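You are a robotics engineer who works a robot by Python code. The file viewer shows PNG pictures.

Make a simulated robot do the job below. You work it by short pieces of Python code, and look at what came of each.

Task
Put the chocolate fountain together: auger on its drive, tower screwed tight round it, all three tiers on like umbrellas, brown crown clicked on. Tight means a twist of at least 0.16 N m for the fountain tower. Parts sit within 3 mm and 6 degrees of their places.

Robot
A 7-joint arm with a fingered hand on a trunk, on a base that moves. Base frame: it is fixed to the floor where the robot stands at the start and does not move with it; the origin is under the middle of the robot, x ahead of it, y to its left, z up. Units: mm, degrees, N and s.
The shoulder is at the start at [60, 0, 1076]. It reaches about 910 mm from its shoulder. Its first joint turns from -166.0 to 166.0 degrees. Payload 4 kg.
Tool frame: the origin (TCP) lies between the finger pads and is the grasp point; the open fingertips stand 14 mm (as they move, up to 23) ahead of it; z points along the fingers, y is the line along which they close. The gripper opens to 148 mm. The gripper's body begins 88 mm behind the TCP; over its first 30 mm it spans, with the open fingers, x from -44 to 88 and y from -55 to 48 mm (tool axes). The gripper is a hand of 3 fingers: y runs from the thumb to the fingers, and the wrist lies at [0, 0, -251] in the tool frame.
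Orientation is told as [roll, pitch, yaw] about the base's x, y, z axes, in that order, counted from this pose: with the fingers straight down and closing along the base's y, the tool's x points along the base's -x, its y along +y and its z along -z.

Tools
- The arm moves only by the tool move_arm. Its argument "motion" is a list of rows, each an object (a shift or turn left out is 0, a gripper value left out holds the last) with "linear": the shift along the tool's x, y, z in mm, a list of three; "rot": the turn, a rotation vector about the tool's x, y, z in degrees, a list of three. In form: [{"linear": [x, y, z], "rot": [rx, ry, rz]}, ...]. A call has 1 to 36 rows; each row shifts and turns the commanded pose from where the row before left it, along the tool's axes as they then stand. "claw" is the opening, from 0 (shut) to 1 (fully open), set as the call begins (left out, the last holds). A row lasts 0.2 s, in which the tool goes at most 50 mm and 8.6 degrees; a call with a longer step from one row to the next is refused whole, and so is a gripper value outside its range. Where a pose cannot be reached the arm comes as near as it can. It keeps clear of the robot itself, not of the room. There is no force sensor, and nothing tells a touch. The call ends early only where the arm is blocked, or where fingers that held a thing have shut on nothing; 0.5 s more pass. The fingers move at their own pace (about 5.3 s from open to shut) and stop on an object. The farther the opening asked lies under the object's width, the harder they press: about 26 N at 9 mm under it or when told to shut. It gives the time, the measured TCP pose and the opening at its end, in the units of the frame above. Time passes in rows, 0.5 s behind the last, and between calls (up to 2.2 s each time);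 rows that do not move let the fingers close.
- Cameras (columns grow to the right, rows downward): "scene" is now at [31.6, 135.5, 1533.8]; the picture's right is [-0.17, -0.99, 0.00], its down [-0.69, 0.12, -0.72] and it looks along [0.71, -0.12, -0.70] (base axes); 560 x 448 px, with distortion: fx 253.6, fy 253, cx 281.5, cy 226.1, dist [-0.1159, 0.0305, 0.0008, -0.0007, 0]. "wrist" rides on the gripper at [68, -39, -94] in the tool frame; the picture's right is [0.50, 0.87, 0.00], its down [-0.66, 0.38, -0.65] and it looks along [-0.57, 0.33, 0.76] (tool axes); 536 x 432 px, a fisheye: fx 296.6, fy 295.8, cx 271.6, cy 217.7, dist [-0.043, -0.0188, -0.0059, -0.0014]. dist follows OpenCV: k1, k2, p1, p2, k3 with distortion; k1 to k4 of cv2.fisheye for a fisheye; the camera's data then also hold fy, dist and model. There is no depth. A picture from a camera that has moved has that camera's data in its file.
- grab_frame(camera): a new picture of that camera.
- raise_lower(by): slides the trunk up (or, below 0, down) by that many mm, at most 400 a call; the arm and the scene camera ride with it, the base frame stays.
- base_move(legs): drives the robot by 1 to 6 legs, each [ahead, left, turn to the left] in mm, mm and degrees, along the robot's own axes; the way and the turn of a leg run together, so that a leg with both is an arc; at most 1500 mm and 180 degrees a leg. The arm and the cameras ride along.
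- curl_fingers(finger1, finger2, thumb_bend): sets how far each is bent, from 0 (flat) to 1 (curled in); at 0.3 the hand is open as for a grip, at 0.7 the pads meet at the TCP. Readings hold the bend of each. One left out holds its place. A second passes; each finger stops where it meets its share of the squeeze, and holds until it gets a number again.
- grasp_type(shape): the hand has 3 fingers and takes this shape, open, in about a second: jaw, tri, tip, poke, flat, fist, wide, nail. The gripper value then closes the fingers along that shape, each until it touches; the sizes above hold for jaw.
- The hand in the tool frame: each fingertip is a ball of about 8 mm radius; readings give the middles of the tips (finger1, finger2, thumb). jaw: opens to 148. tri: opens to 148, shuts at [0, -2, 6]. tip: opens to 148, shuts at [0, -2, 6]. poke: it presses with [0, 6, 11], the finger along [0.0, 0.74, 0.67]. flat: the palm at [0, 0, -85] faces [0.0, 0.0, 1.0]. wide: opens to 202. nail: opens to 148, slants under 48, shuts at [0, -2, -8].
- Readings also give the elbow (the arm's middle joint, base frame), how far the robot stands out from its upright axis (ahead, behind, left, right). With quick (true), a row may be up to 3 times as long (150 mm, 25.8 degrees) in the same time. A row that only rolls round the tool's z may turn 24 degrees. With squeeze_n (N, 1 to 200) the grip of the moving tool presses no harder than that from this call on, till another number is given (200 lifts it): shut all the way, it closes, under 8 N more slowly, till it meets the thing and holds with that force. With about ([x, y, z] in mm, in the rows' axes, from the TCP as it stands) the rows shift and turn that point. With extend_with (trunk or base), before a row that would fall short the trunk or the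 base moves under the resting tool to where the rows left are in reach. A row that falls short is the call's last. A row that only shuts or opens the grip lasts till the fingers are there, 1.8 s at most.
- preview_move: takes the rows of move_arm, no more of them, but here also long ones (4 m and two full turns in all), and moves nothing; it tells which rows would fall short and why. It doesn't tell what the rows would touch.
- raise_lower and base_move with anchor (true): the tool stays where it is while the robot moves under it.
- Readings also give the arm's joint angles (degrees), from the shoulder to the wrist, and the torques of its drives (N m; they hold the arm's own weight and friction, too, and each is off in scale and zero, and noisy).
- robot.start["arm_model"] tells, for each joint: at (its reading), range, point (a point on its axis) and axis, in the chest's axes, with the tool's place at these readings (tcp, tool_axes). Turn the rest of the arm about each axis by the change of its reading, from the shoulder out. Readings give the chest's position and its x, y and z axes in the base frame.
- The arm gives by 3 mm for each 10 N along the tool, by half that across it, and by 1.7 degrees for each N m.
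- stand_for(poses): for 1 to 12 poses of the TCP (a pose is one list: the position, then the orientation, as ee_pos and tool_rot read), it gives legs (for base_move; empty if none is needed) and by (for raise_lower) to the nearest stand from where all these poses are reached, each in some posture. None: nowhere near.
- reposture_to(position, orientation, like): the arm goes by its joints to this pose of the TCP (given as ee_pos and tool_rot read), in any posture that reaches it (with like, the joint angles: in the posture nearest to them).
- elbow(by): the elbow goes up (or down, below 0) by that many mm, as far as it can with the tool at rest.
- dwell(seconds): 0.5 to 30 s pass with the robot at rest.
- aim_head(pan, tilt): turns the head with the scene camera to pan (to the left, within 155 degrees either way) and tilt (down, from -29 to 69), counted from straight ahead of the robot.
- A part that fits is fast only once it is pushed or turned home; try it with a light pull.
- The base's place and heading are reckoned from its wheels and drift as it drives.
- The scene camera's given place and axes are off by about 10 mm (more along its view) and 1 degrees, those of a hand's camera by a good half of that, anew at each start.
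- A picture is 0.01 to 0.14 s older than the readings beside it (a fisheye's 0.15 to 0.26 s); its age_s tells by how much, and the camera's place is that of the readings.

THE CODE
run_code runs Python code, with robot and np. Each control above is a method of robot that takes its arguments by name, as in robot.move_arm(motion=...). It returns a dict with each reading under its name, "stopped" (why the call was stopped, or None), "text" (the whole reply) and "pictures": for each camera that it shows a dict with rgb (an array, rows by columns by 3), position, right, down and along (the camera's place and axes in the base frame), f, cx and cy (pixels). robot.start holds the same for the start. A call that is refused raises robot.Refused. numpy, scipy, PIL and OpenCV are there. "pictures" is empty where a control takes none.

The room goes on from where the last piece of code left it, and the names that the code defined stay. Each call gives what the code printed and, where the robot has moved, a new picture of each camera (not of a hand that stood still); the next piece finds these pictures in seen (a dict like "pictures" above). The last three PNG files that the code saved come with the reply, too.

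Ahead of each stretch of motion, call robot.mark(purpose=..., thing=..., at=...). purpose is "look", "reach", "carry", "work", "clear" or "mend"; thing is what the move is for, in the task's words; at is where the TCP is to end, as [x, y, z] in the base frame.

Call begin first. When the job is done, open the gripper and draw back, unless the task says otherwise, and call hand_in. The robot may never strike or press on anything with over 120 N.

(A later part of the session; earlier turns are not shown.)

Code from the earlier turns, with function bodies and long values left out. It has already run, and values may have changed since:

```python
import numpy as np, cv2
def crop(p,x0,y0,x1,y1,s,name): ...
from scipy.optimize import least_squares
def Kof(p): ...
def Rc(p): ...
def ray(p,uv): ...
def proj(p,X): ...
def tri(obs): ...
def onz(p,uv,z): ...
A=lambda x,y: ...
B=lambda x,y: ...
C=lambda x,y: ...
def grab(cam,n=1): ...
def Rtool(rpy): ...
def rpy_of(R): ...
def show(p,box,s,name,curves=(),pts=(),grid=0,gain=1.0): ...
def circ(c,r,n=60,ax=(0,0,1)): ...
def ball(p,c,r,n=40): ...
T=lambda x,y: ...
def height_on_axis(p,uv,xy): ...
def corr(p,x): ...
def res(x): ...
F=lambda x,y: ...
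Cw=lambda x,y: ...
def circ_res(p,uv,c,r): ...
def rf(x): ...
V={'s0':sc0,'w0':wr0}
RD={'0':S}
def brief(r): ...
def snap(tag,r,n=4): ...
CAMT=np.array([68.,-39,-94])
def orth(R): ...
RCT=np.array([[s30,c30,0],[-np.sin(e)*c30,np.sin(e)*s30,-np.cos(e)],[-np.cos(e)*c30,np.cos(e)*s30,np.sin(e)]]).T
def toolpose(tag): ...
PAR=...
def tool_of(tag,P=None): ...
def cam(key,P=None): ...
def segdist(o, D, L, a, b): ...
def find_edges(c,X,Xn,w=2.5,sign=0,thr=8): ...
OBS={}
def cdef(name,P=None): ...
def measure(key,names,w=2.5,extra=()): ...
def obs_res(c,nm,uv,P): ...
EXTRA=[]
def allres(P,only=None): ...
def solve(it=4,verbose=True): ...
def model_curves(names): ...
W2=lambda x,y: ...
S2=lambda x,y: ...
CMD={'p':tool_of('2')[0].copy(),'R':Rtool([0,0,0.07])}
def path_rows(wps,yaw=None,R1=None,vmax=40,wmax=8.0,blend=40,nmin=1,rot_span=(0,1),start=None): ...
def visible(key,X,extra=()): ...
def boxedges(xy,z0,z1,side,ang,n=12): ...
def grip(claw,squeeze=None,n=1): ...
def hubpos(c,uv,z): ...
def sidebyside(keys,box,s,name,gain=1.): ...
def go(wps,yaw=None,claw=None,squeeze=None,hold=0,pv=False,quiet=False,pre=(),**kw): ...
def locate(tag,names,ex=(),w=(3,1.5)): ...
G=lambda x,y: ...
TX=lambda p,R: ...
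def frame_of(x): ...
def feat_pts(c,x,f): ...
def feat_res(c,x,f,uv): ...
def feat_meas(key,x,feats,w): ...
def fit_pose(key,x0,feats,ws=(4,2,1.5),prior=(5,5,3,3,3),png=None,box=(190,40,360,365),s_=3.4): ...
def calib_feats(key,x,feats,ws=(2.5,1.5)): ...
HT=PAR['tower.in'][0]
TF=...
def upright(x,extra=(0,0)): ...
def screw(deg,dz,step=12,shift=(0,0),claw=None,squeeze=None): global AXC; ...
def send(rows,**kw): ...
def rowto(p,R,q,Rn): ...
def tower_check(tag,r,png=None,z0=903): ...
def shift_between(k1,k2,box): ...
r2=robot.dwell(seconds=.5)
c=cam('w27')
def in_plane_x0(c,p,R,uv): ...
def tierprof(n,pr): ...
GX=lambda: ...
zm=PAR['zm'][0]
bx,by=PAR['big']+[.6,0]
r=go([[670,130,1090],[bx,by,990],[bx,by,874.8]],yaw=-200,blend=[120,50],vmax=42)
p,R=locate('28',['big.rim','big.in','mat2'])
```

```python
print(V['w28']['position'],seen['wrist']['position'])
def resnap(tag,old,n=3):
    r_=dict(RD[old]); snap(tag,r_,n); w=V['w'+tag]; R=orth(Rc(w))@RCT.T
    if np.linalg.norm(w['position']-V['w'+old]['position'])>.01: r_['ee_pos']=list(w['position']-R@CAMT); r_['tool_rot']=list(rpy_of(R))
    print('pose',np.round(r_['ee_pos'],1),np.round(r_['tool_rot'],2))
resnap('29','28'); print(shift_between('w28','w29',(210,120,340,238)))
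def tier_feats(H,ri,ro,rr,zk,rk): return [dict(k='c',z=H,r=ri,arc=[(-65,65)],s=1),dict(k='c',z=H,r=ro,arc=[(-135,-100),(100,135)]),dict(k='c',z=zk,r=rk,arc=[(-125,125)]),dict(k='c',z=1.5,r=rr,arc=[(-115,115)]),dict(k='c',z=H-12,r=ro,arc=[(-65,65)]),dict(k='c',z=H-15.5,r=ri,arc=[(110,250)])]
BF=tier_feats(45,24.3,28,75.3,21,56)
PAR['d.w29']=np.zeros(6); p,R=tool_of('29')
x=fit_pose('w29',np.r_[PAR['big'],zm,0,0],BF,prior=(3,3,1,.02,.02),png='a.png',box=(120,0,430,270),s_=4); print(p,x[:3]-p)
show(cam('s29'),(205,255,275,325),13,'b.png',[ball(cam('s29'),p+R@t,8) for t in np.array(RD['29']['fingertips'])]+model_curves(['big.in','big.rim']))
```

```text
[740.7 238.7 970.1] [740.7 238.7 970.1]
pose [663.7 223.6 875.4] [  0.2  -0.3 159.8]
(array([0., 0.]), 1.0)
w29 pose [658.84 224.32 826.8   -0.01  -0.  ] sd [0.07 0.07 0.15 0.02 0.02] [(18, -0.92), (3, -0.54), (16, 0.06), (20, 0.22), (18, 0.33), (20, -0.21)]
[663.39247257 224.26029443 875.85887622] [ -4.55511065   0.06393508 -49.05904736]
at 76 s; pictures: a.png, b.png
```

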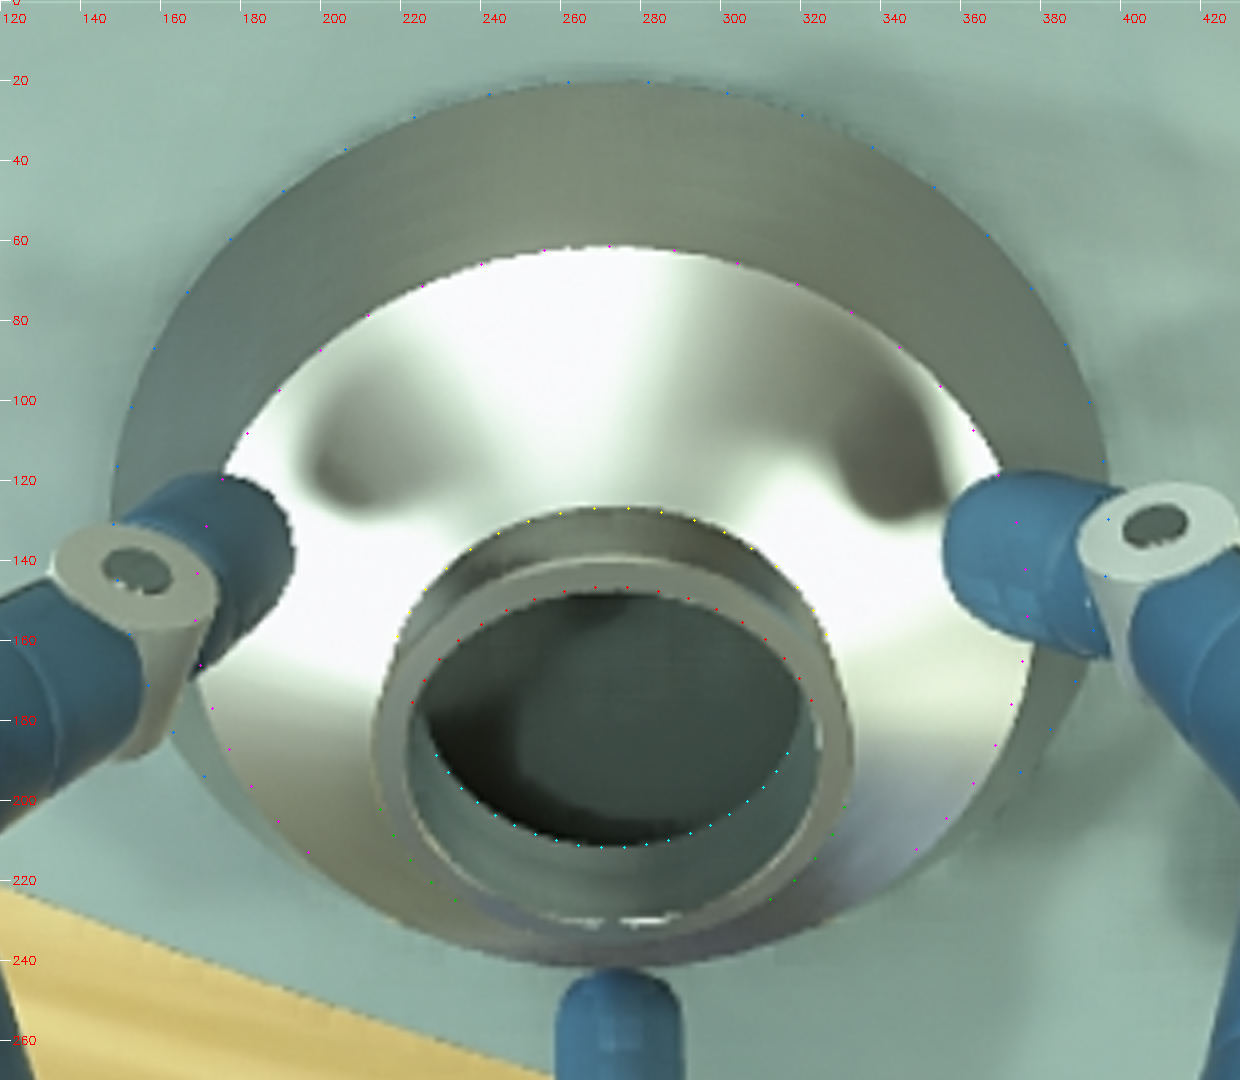

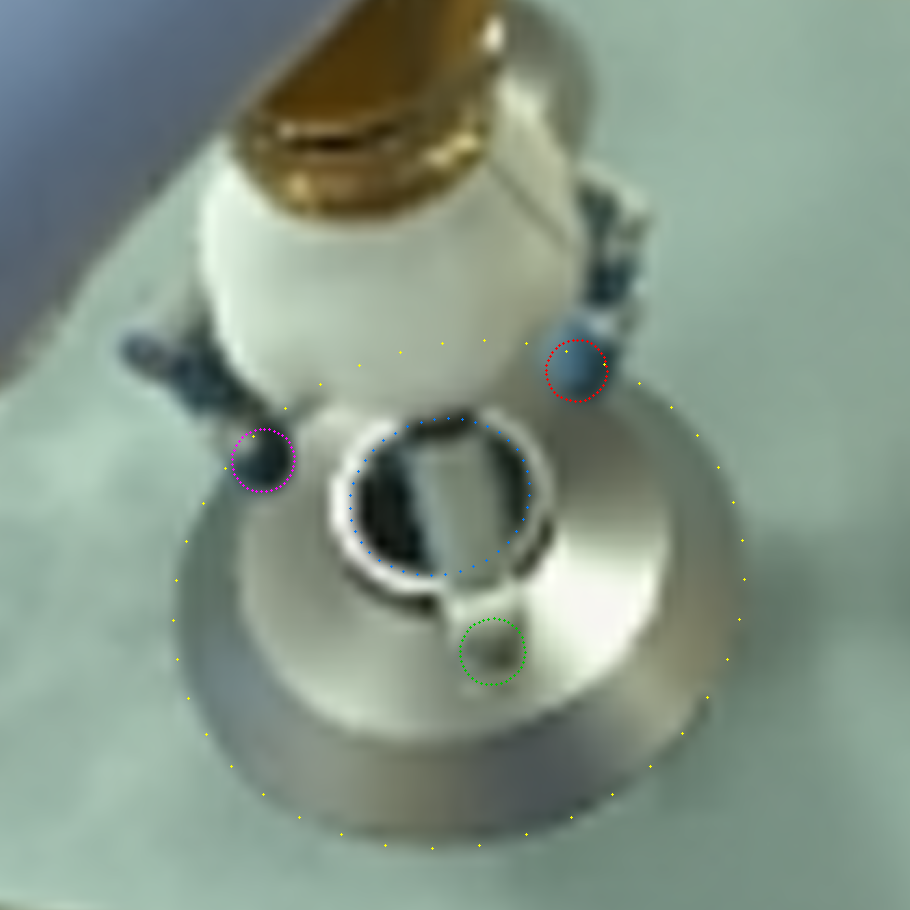

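```python
for k in list(OBS):
    if k[0]=='w28': OBS.pop(k)
r=go([CMD['p']+[-2.5,0,-1.2]],claw=0.47,nmin=2); snap('30',r,2); p,R=tool_of('30')
x=fit_pose('w30',np.r_[PAR['big'],zm-1.5,0,0],BF,prior=(3,3,1,.02,.02),png='a.png',box=(120,0,430,270),s_=4); print(p,x[:3]-p)
```

```text
rows 2 cmd [657.6 224.8 873.6] [  0.   0. 160.] err [ 2.2 -1.1  0.4] rot [0.2, -0.2, 159.8] w 63.4 stopped None
{'stopped': None, 'time': 76.6, 'ee_pos': [659.8, 223.7, 874.0], 'tool_rot': [0.2, -0.2, 159.8], 'gripper_width': 63.4, 'bend': [0.54, 0.54, 0.53], 'fingertips': [[32.7, 18.9, 4.7], [-33.3, 18.7, 5.4], [-0.2, -38.9, 5.7]], 'joint angles': [-71.3, 75.7, -72.7, 102.6, 78.9, 70.6, 83.0], 'joint torques': [0.13, -14.71, -8.25, -1.99, 0.01, 0.1, 0.02], 'elbow': [371.1, 335.7, 1225.3], 'chest position': [174.4, 32.7, 1154.2], 'robot x, y, heading': [169.7, 30.5, 0.2]}
w30 pose [659.08 224.28 828.68  -0.01   0.  ] sd [0.06 0.07 0.14 0.02 0.02] [(18, -0.68), (5, -0.59), (17, 0.25), (20, 0.13), (14, 0.48), (20, -0.11)]
[660.19809181 224.17817167 873.92077947] [ -1.11792152   0.09687275 -45.24021833]
at 77 s; pictures: scene, wrist, a.png
```

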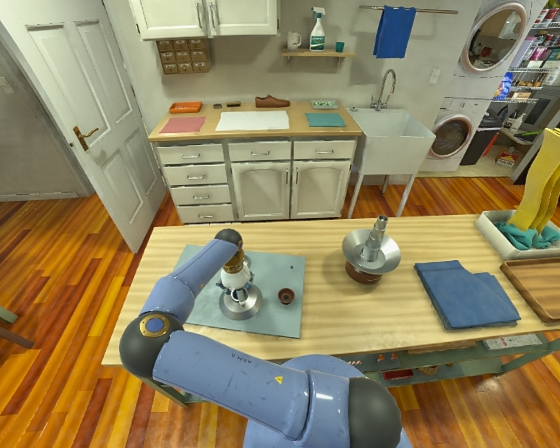

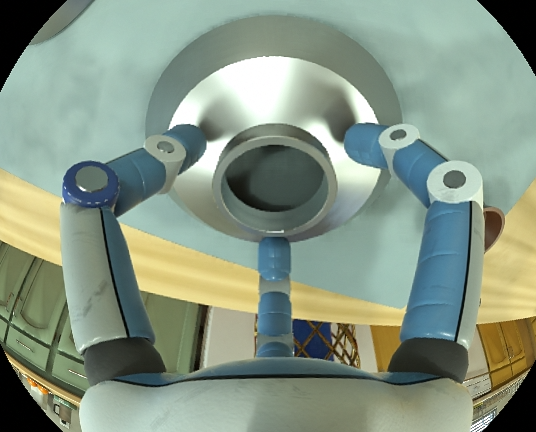

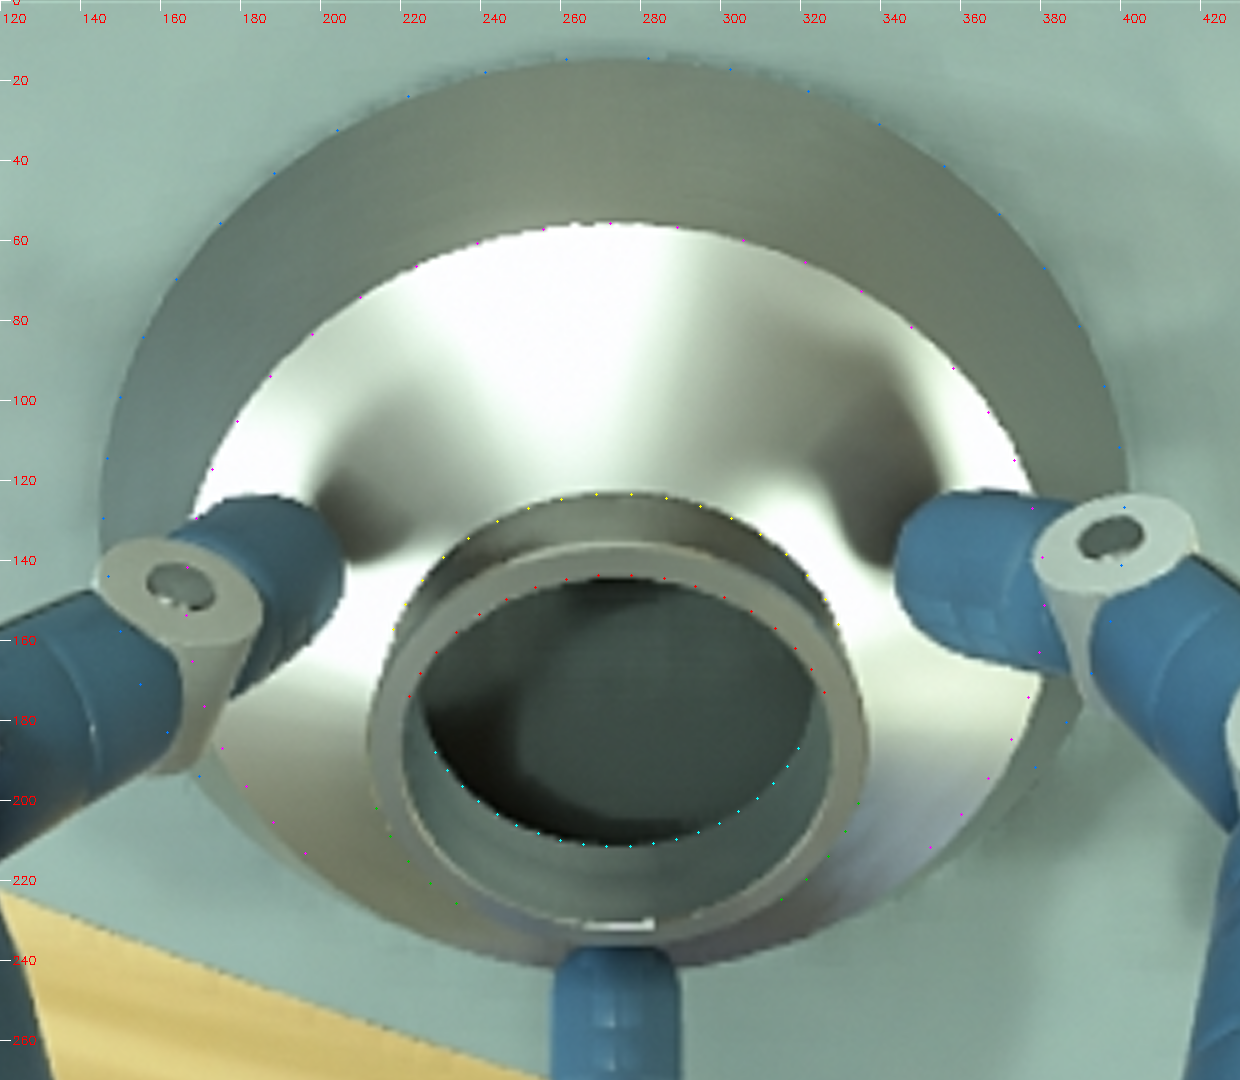

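```python
calib_feats('w30',x,BF); xb30=x.copy()
r=grip(0,14); snap('31',r,2); p,R=tool_of('31')
x=fit_pose('w31',xb30,BF,prior=(3,3,2,2,2),png='a.png',box=(120,0,430,270),s_=4); print(p,x[:3]-p); xb31=x
```

```text
[(45, 23.99), (45, 27.66), (21, 56.08), (1.5, 75.32), (33, 28.21), (29.5, 24.2)]
{'stopped': None, 'time': 77.9, 'ee_pos': [659.9, 223.7, 873.7], 'tool_rot': [0.2, -0.2, 159.8], 'gripper_width': 52.5, 'bend': [0.57, 0.56, 0.56], 'fingertips': [[28.1, 16.4, 4.9], [-29.9, 17.4, 4.3], [0.7, -33.0, 4.5]], 'joint angles': [-71.3, 75.7, -72.7, 102.6, 78.9, 70.6, 83.0], 'joint torques': [0.15, -14.6, -8.33, -1.97, 0.07, -0.03, -0.01], 'elbow': [371.1, 335.7, 1225.3], 'chest position': [174.4, 32.7, 1154.1], 'robot x, y, heading': [169.7, 30.5, 0.2]}
w31 pose [659.34 224.11 828.21  -0.08   0.17] sd [0.08 0.1  0.13 0.12 0.19] [(12, 0.11), (3, -0.28), (19, -0.15), (22, 0.04), (10, 0.16), (20, -0.08)]
[660.25049206 224.17697933 873.58726214] [ -0.90937501  -0.06659894 -45.38046737]
at 78 s; pictures: scene, wrist, a.png
```

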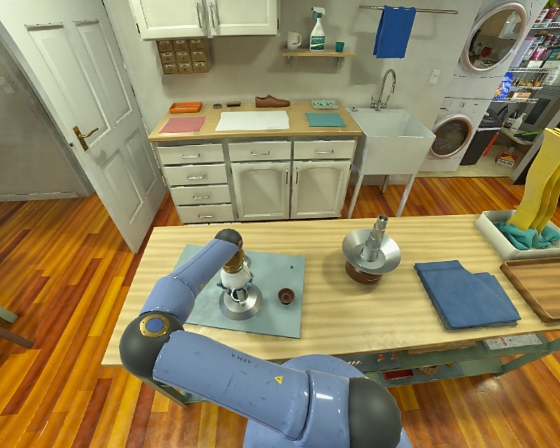

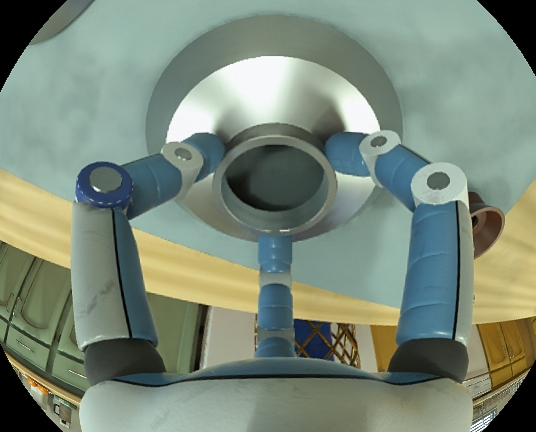

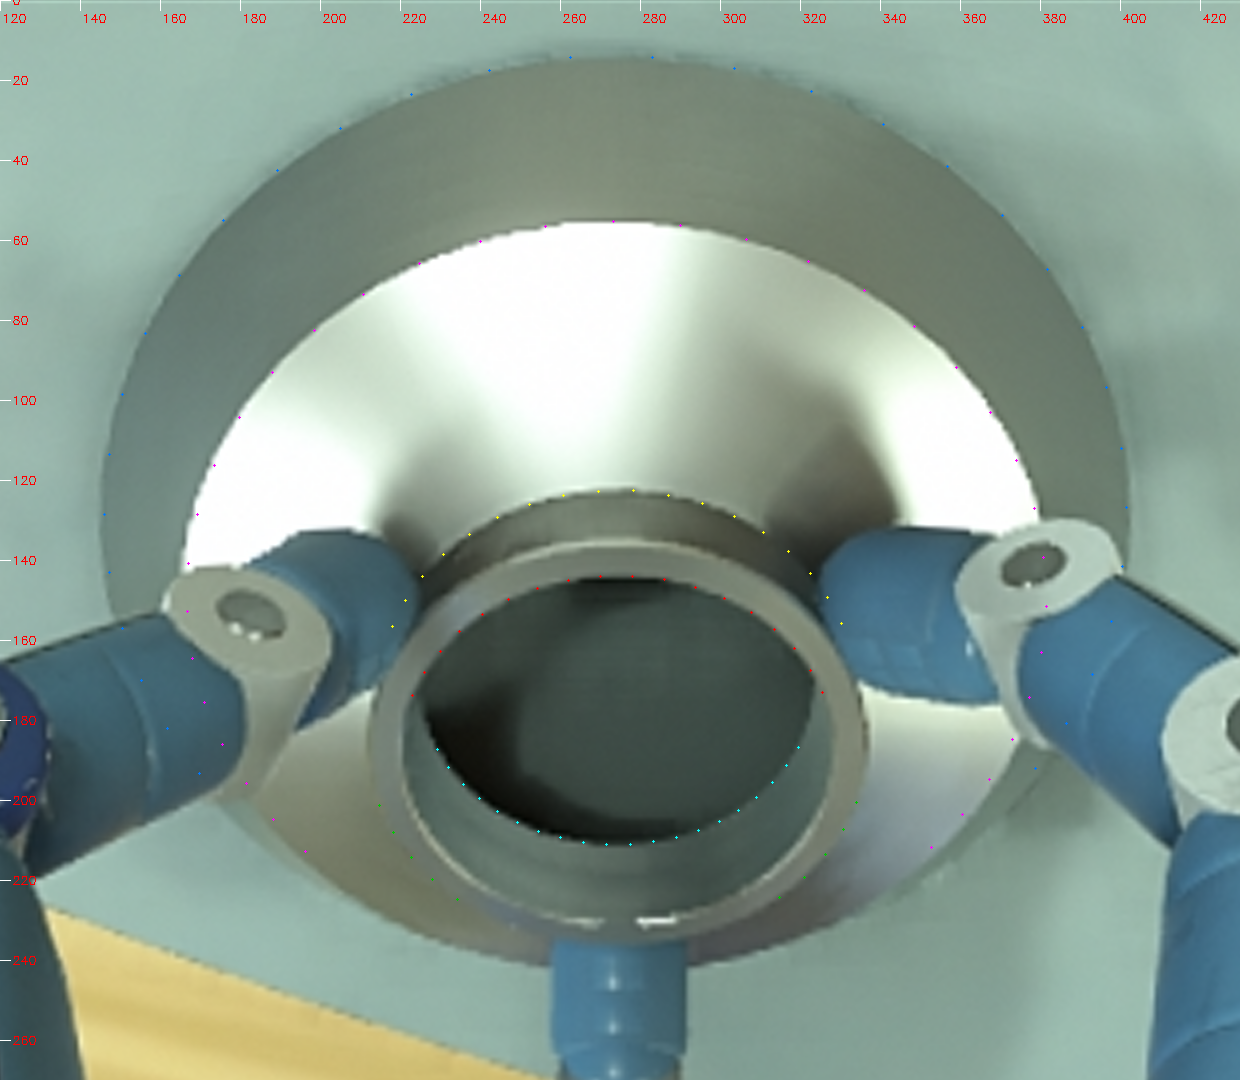

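```python
gx,gy=PAR['G']
robot.mark(purpose='carry',thing='large tier',at=[float(gx),float(gy),1008])
r=go([[658,224.8,960],[685,0,1162],[gx+1,gy,1162],[gx+1,gy,1111]],blend=[45,120,28],hold=1); snap('32',r,3); p,R=tool_of('32')
x=fit_pose('w32',np.r_[p+[-.9,0,-45.4],0,0],BF,prior=(3,3,2,2,2),png='a.png',box=(120,0,430,270),s_=4); print(p,x[:3]-p)
show(cam('w32'),(200,115,350,245),8,'b.png',[circ(np.r_[PAR['G'],1089.3],13),circ(np.r_[PAR['G'],1089.3],16.3)],grid=10,gain=1.3)
```

```text
rows 20 cmd [ 717.8 -251.2 1111. ] [  0.   0. 160.] err [ 1.6 -0.2 -1.4] rot [0.0, -0.2, 160.0] w 52.1 stopped None
{'stopped': None, 'time': 82.3, 'ee_pos': [719.4, -251.4, 1109.6], 'tool_rot': [0.0, -0.2, 160.0], 'gripper_width': 52.1, 'bend': [0.57, 0.56, 0.56], 'fingertips': [[28.1, 16.4, 4.9], [-29.9, 17.4, 4.3], [0.7, -33.0, 4.5]], 'joint angles': [-2.1, 59.2, -77.9, 63.6, 57.2, 93.9, 50.9], 'joint torques': [-0.22, -17.47, -6.88, -3.6, -0.03, -0.05, -0.03], 'elbow': [528.0, 6.9, 1321.1], 'chest position': [174.5, 32.4, 1154.1], 'robot x, y, heading': [169.7, 30.5, 0.2]}
w32 pose [ 718.29 -251.32 1065.2    -0.09    0.04] sd [0.08 0.1  0.13 0.14 0.23] [(8, 0.24), (8, -0.05), (19, -0.05), (21, 0.04), (11, 0.01), (20, -0.04)]
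[ 719.29398629 -251.39527741 1110.06901573] [ -1.00499162   0.07622187 -44.87110815]
at 82 s; pictures: scene, wrist, a.png, b.png
```

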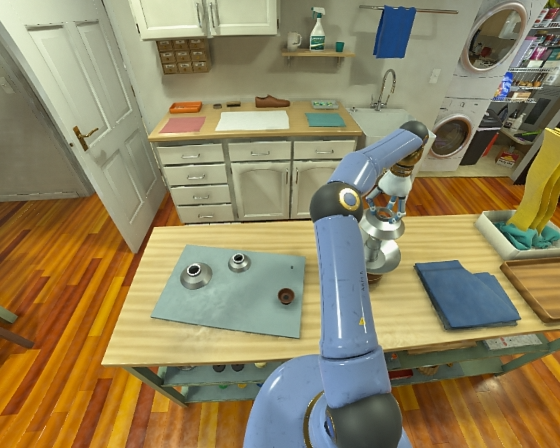

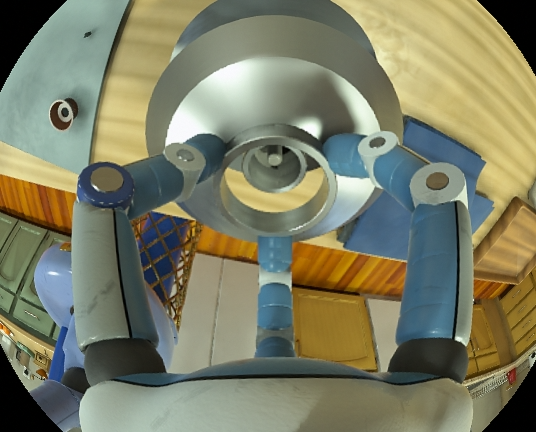

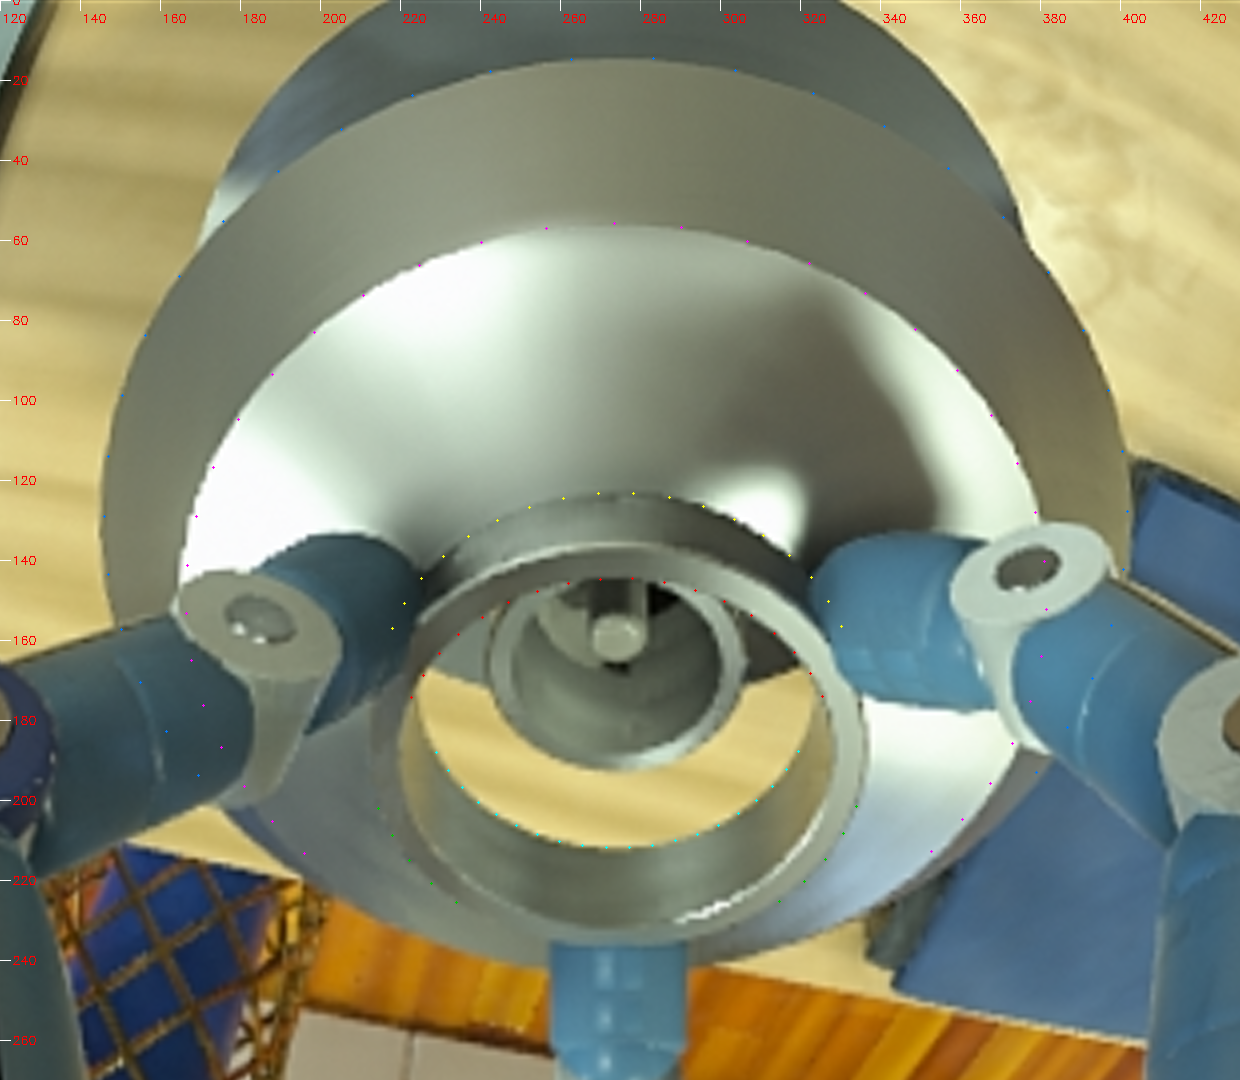

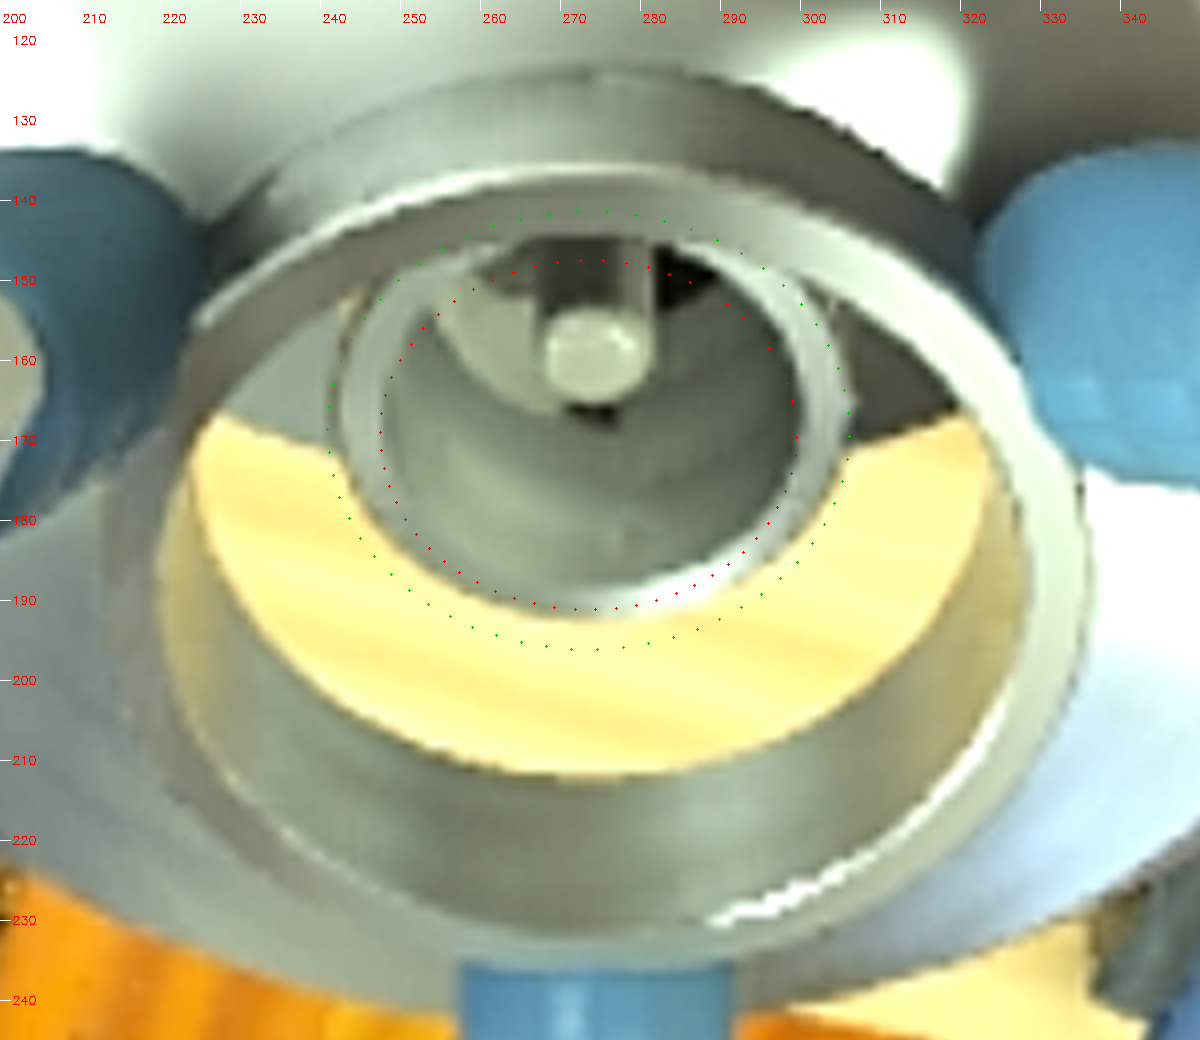

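```python
r=go([[gx+1.5,gy+.2,1032]],vmax=16); snap('33',r,3); p,R=tool_of('33')
BF2=[BF[0],BF[2],BF[3],BF[4]]; BF2=[dict(BF[2]),dict(BF[3]),dict(BF[4])]
x=fit_pose('w33',np.r_[p+[-1,0,-45],0,0],BF2,prior=(2,2,1,.3,.3),png='a.png',box=(120,0,430,365),s_=3); print(p,x[:3]-p)
TF3=[TF[0],TF[1],dict(k='s',z=(135,148),r=TF[2]['r'])]
xt=fit_pose('w33',np.r_[718,-251,902.3,0,0],TF3,ws=(7,3,1.5),prior=(3,3,3,.02,.02),png='b.png',box=(190,100,360,365),s_=4); print('tower-tier',(xt[:3]-x[:3]).round(2))
```

```text
rows 7 cmd [ 718.3 -251.  1032. ] [  0.   0. 160.] err [ 2.7 -1.5  0.1] rot [0.0, -0.2, 160.0] w 52.1 stopped None
{'stopped': None, 'time': 84.0, 'ee_pos': [721.0, -252.5, 1032.1], 'tool_rot': [0.0, -0.2, 160.0], 'gripper_width': 52.1, 'bend': [0.57, 0.56, 0.56], 'fingertips': [[28.1, 16.4, 4.9], [-29.9, 17.4, 4.3], [0.7, -33.0, 4.5]], 'joint angles': [-4.1, 64.1, -74.8, 71.3, 60.6, 85.2, 47.6], 'joint torques': [0.04, -17.91, -7.53, -3.95, -0.01, 0.04, -0.02], 'elbow': [542.1, 17.5, 1293.2], 'chest position': [174.6, 32.4, 1154.0], 'robot x, y, heading': [169.7, 30.5, 0.2]}
w33 pose [ 719.79 -251.8   988.97    0.63    0.32] sd [0.07 0.07 0.19 0.18 0.2 ] [(25, -0.11), (22, 0.02), (10, 0.4)]
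[ 720.89198396 -251.88308494 1032.44894416] [ -1.09787019   0.08776457 -43.47771043]
w33 pose [ 720.04 -251.42  902.34   -0.      0.  ] sd [0.17 0.08 0.12 0.02 0.02] [(18, 0.04), (20, -0.21), (16, 0.09)]
tower-tier [  0.25   0.37 -86.63]
at 84 s; pictures: scene, wrist, a.png, b.png
```

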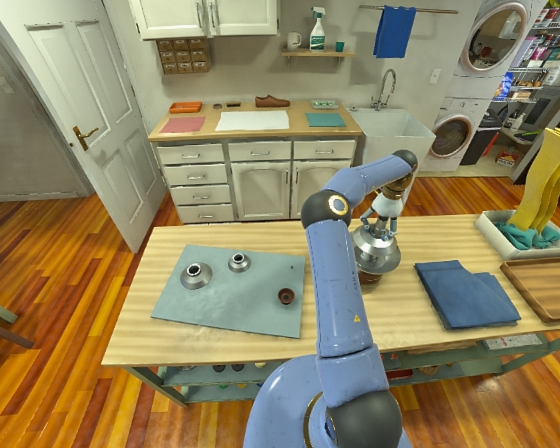

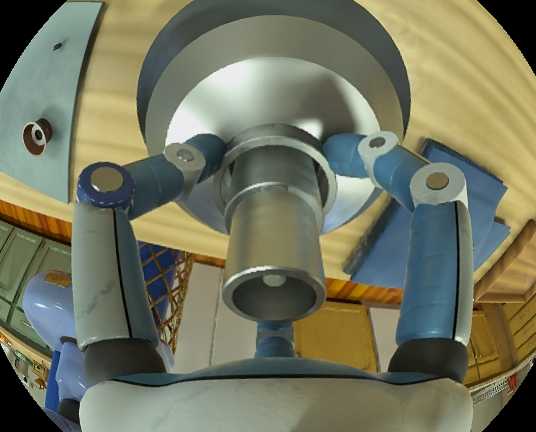

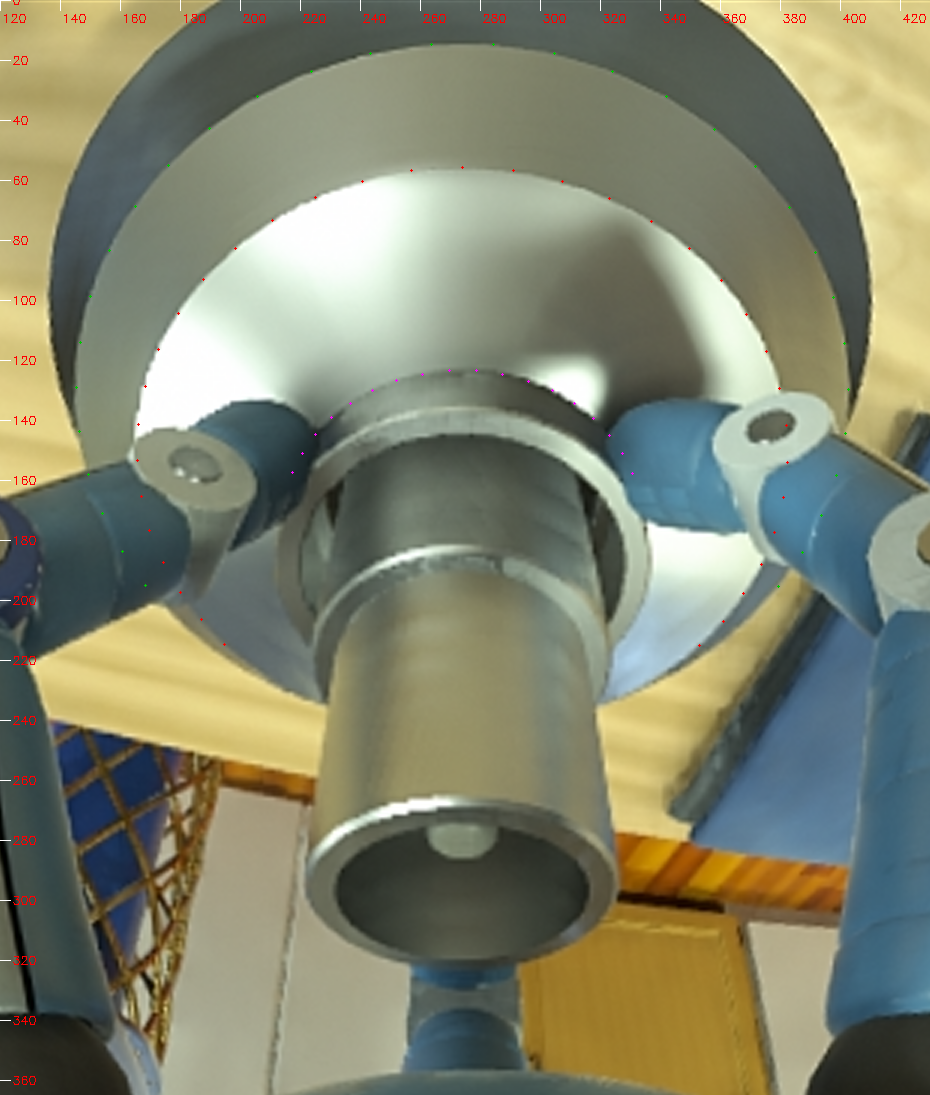

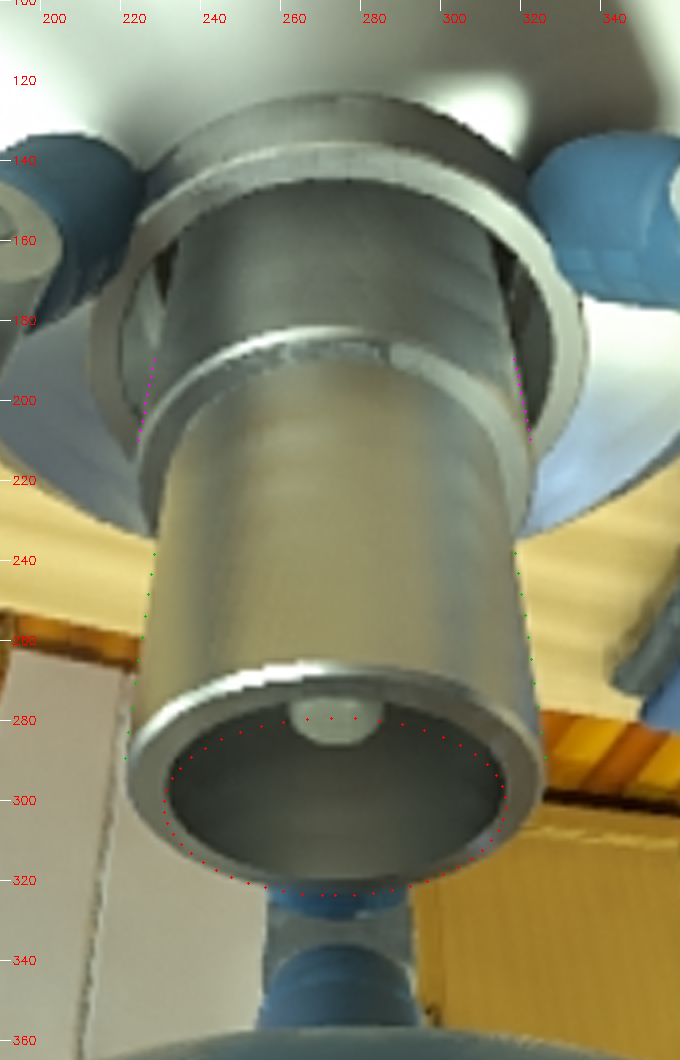

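```python
def circle_from(key,uv,r_,x0):
    c=cam(key); f=dict(k='c',z=0,r=r_)
    s=least_squares(lambda y:feat_res(c,np.r_[y,0,0],f,np.array(uv,float)),x0); return s.x
t0=circle_from('w33',[(232,298.7),(316,297.5),(274,274.5),(274,319.8)],13,[719,-251,1089]); print(t0)
TF3=[dict(TF[0],s=0),TF[1],dict(k='s',z=(135,148),r=TF[2]['r']),dict(k='c',z=HT,r=16.2,arc=[(100,260)])]
xt=fit_pose('w33',np.r_[t0-[0,0,HT],0,0],TF3,ws=(2,1.5),prior=(3,3,3,.02,.02),png='b.png',box=(190,100,360,365),s_=4)
print('tower axis - tool',(xt[:3]+[0,0,HT]-p).round(2))
show(cam('s33'),(345,180,415,280),10,'a.png',[circ(p+R@[0,0,-85],44),circ(xt[:3]+[0,0,HT],16)],grid=10)
```

```text
[ 719.89624589 -251.5200238  1087.54475275]
w33 pose [ 719.91 -251.49  900.53   -0.01    0.  ] sd [0.15 0.07 0.09 0.02 0.02] [(47, 0.12), (20, 0.04), (15, 0.05), (18, -0.74)]
tower axis - tool [-0.99  0.39 55.05]
at 84 s; pictures: b.png, a.png
```

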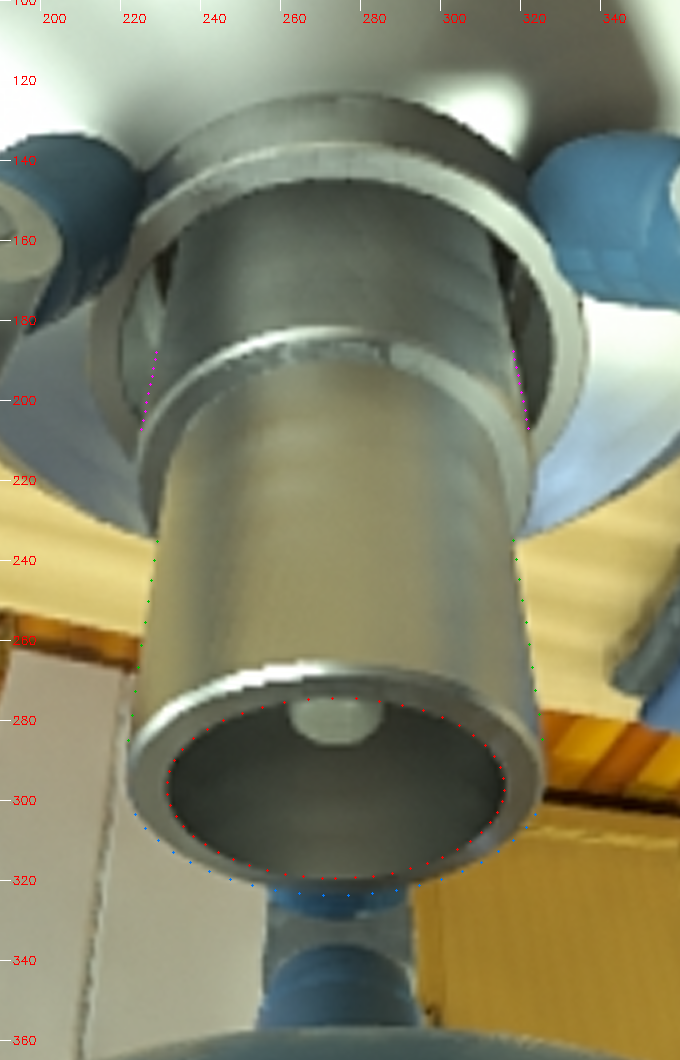

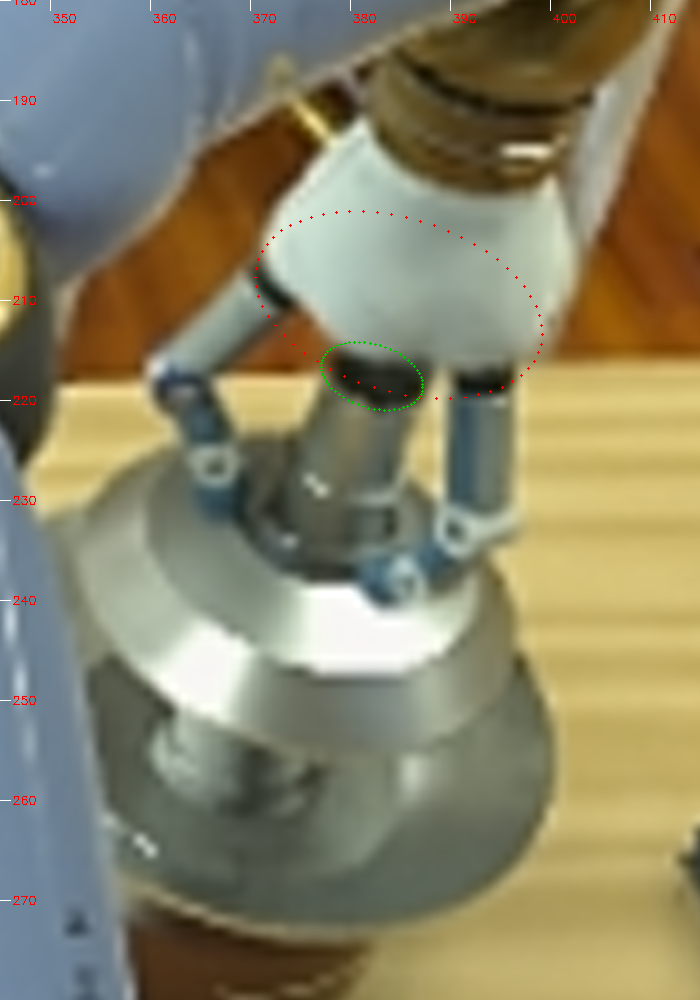

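```python
r=go([CMD['p']+[0,.3,-27]],vmax=5); snap('34',r,2); p,R=tool_of('34')
x=fit_pose('w34',np.r_[p+[-1,0,-45],0,0],BF2,prior=(2,2,1,.3,.3)); print(p,x[:3]-p)
sidebyside(['w33','w34'],(170,100,380,375),3,'a.png')
```

```text
rows 8 cmd [ 718.3 -250.7 1005. ] [  0.   0. 160.] err [ 1.3 -2.5  0.4] rot [0.0, -0.2, 160.0] w 52.3 stopped None
{'stopped': None, 'time': 85.8, 'ee_pos': [719.6, -253.2, 1005.4], 'tool_rot': [0.0, -0.2, 160.0], 'gripper_width': 52.3, 'bend': [0.57, 0.56, 0.56], 'fingertips': [[26.9, 16.3, 5.9], [-29.9, 17.4, 4.3], [0.7, -33.0, 4.5]], 'joint angles': [-4.3, 65.6, -73.0, 73.4, 61.5, 82.2, 46.7], 'joint torques': [0.08, -17.28, -7.44, -3.77, 0.22, -0.18, 0.01], 'elbow': [546.5, 20.8, 1285.1], 'chest position': [174.4, 32.5, 1154.0], 'robot x, y, heading': [169.7, 30.5, 0.2]}
w34 pose [ 718.37 -252.08  962.08    0.84    0.31] sd [0.07 0.08 0.21 0.19 0.21] [(23, -0.22), (22, 0.07), (10, 0.51)]
[ 719.7254976  -252.33305894 1005.43288516] [ -1.35176281   0.25021609 -43.34802446]
at 86 s; pictures: scene, wrist, a.png
```

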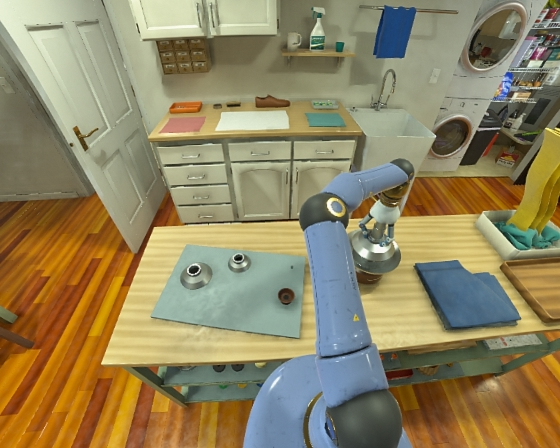

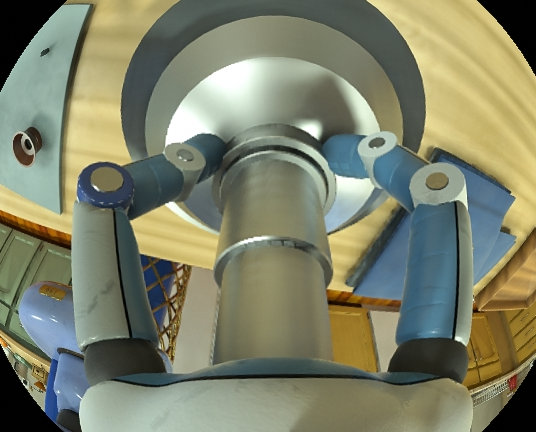

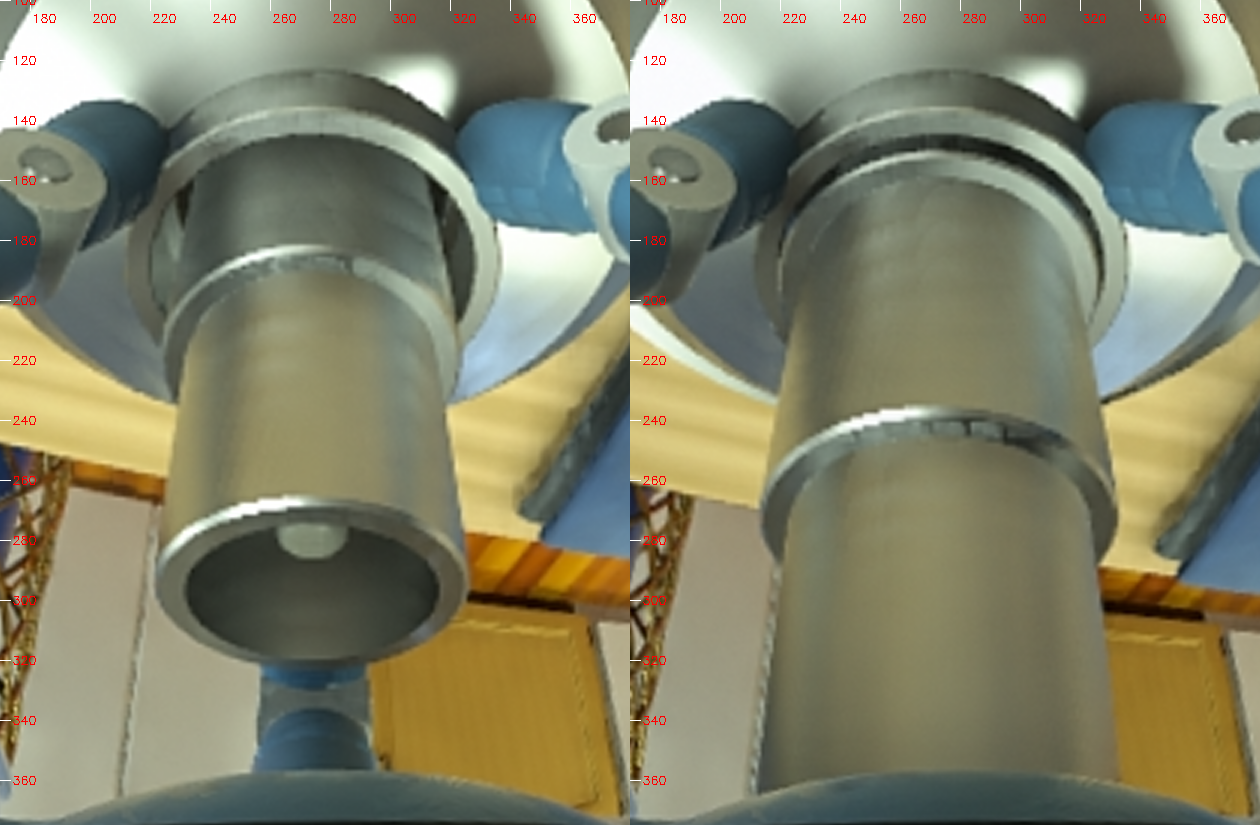

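```python
robot.mark(purpose='clear',thing='large tier',at=[719,-251.5,1125])
r=grip(0.52); snap('35',r,3); p,R=tool_of('35')
x=fit_pose('w35',np.r_[p[:2]+[-1,0.3],933,0,0],BF2,ws=(6,3,1.5),prior=(3,3,6,3,3),png='a.png',box=(120,0,430,365),s_=3); print(p,x[:3]-p)
```

```text
{'stopped': None, 'time': 87.2, 'ee_pos': [719.6, -253.3, 1005.8], 'tool_rot': [0.0, -0.1, 160.0], 'gripper_width': 76.2, 'bend': [0.5, 0.5, 0.49], 'fingertips': [[38.7, 23.1, 5.1], [-40.0, 22.0, 6.2], [0.7, -45.7, 5.7]], 'joint angles': [-4.3, 65.6, -73.1, 73.4, 61.5, 82.2, 46.7], 'joint torques': [0.15, -16.61, -7.18, -3.5, 0.02, 0.04, 0.0], 'elbow': [546.5, 20.8, 1285.1], 'chest position': [174.4, 32.5, 1154.0], 'robot x, y, heading': [169.7, 30.5, 0.2]}
w35 pose [ 717.62 -252.15  938.01    0.8     0.19] sd [0.08 0.07 0.21 0.17 0.18] [(24, 0.03), (23, 0.01), (17, 0.05)]
[ 719.7672485  -252.45113769 1005.84099321] [ -2.14848237   0.30281697 -67.83399443]
at 87 s; pictures: scene, wrist, a.png
```

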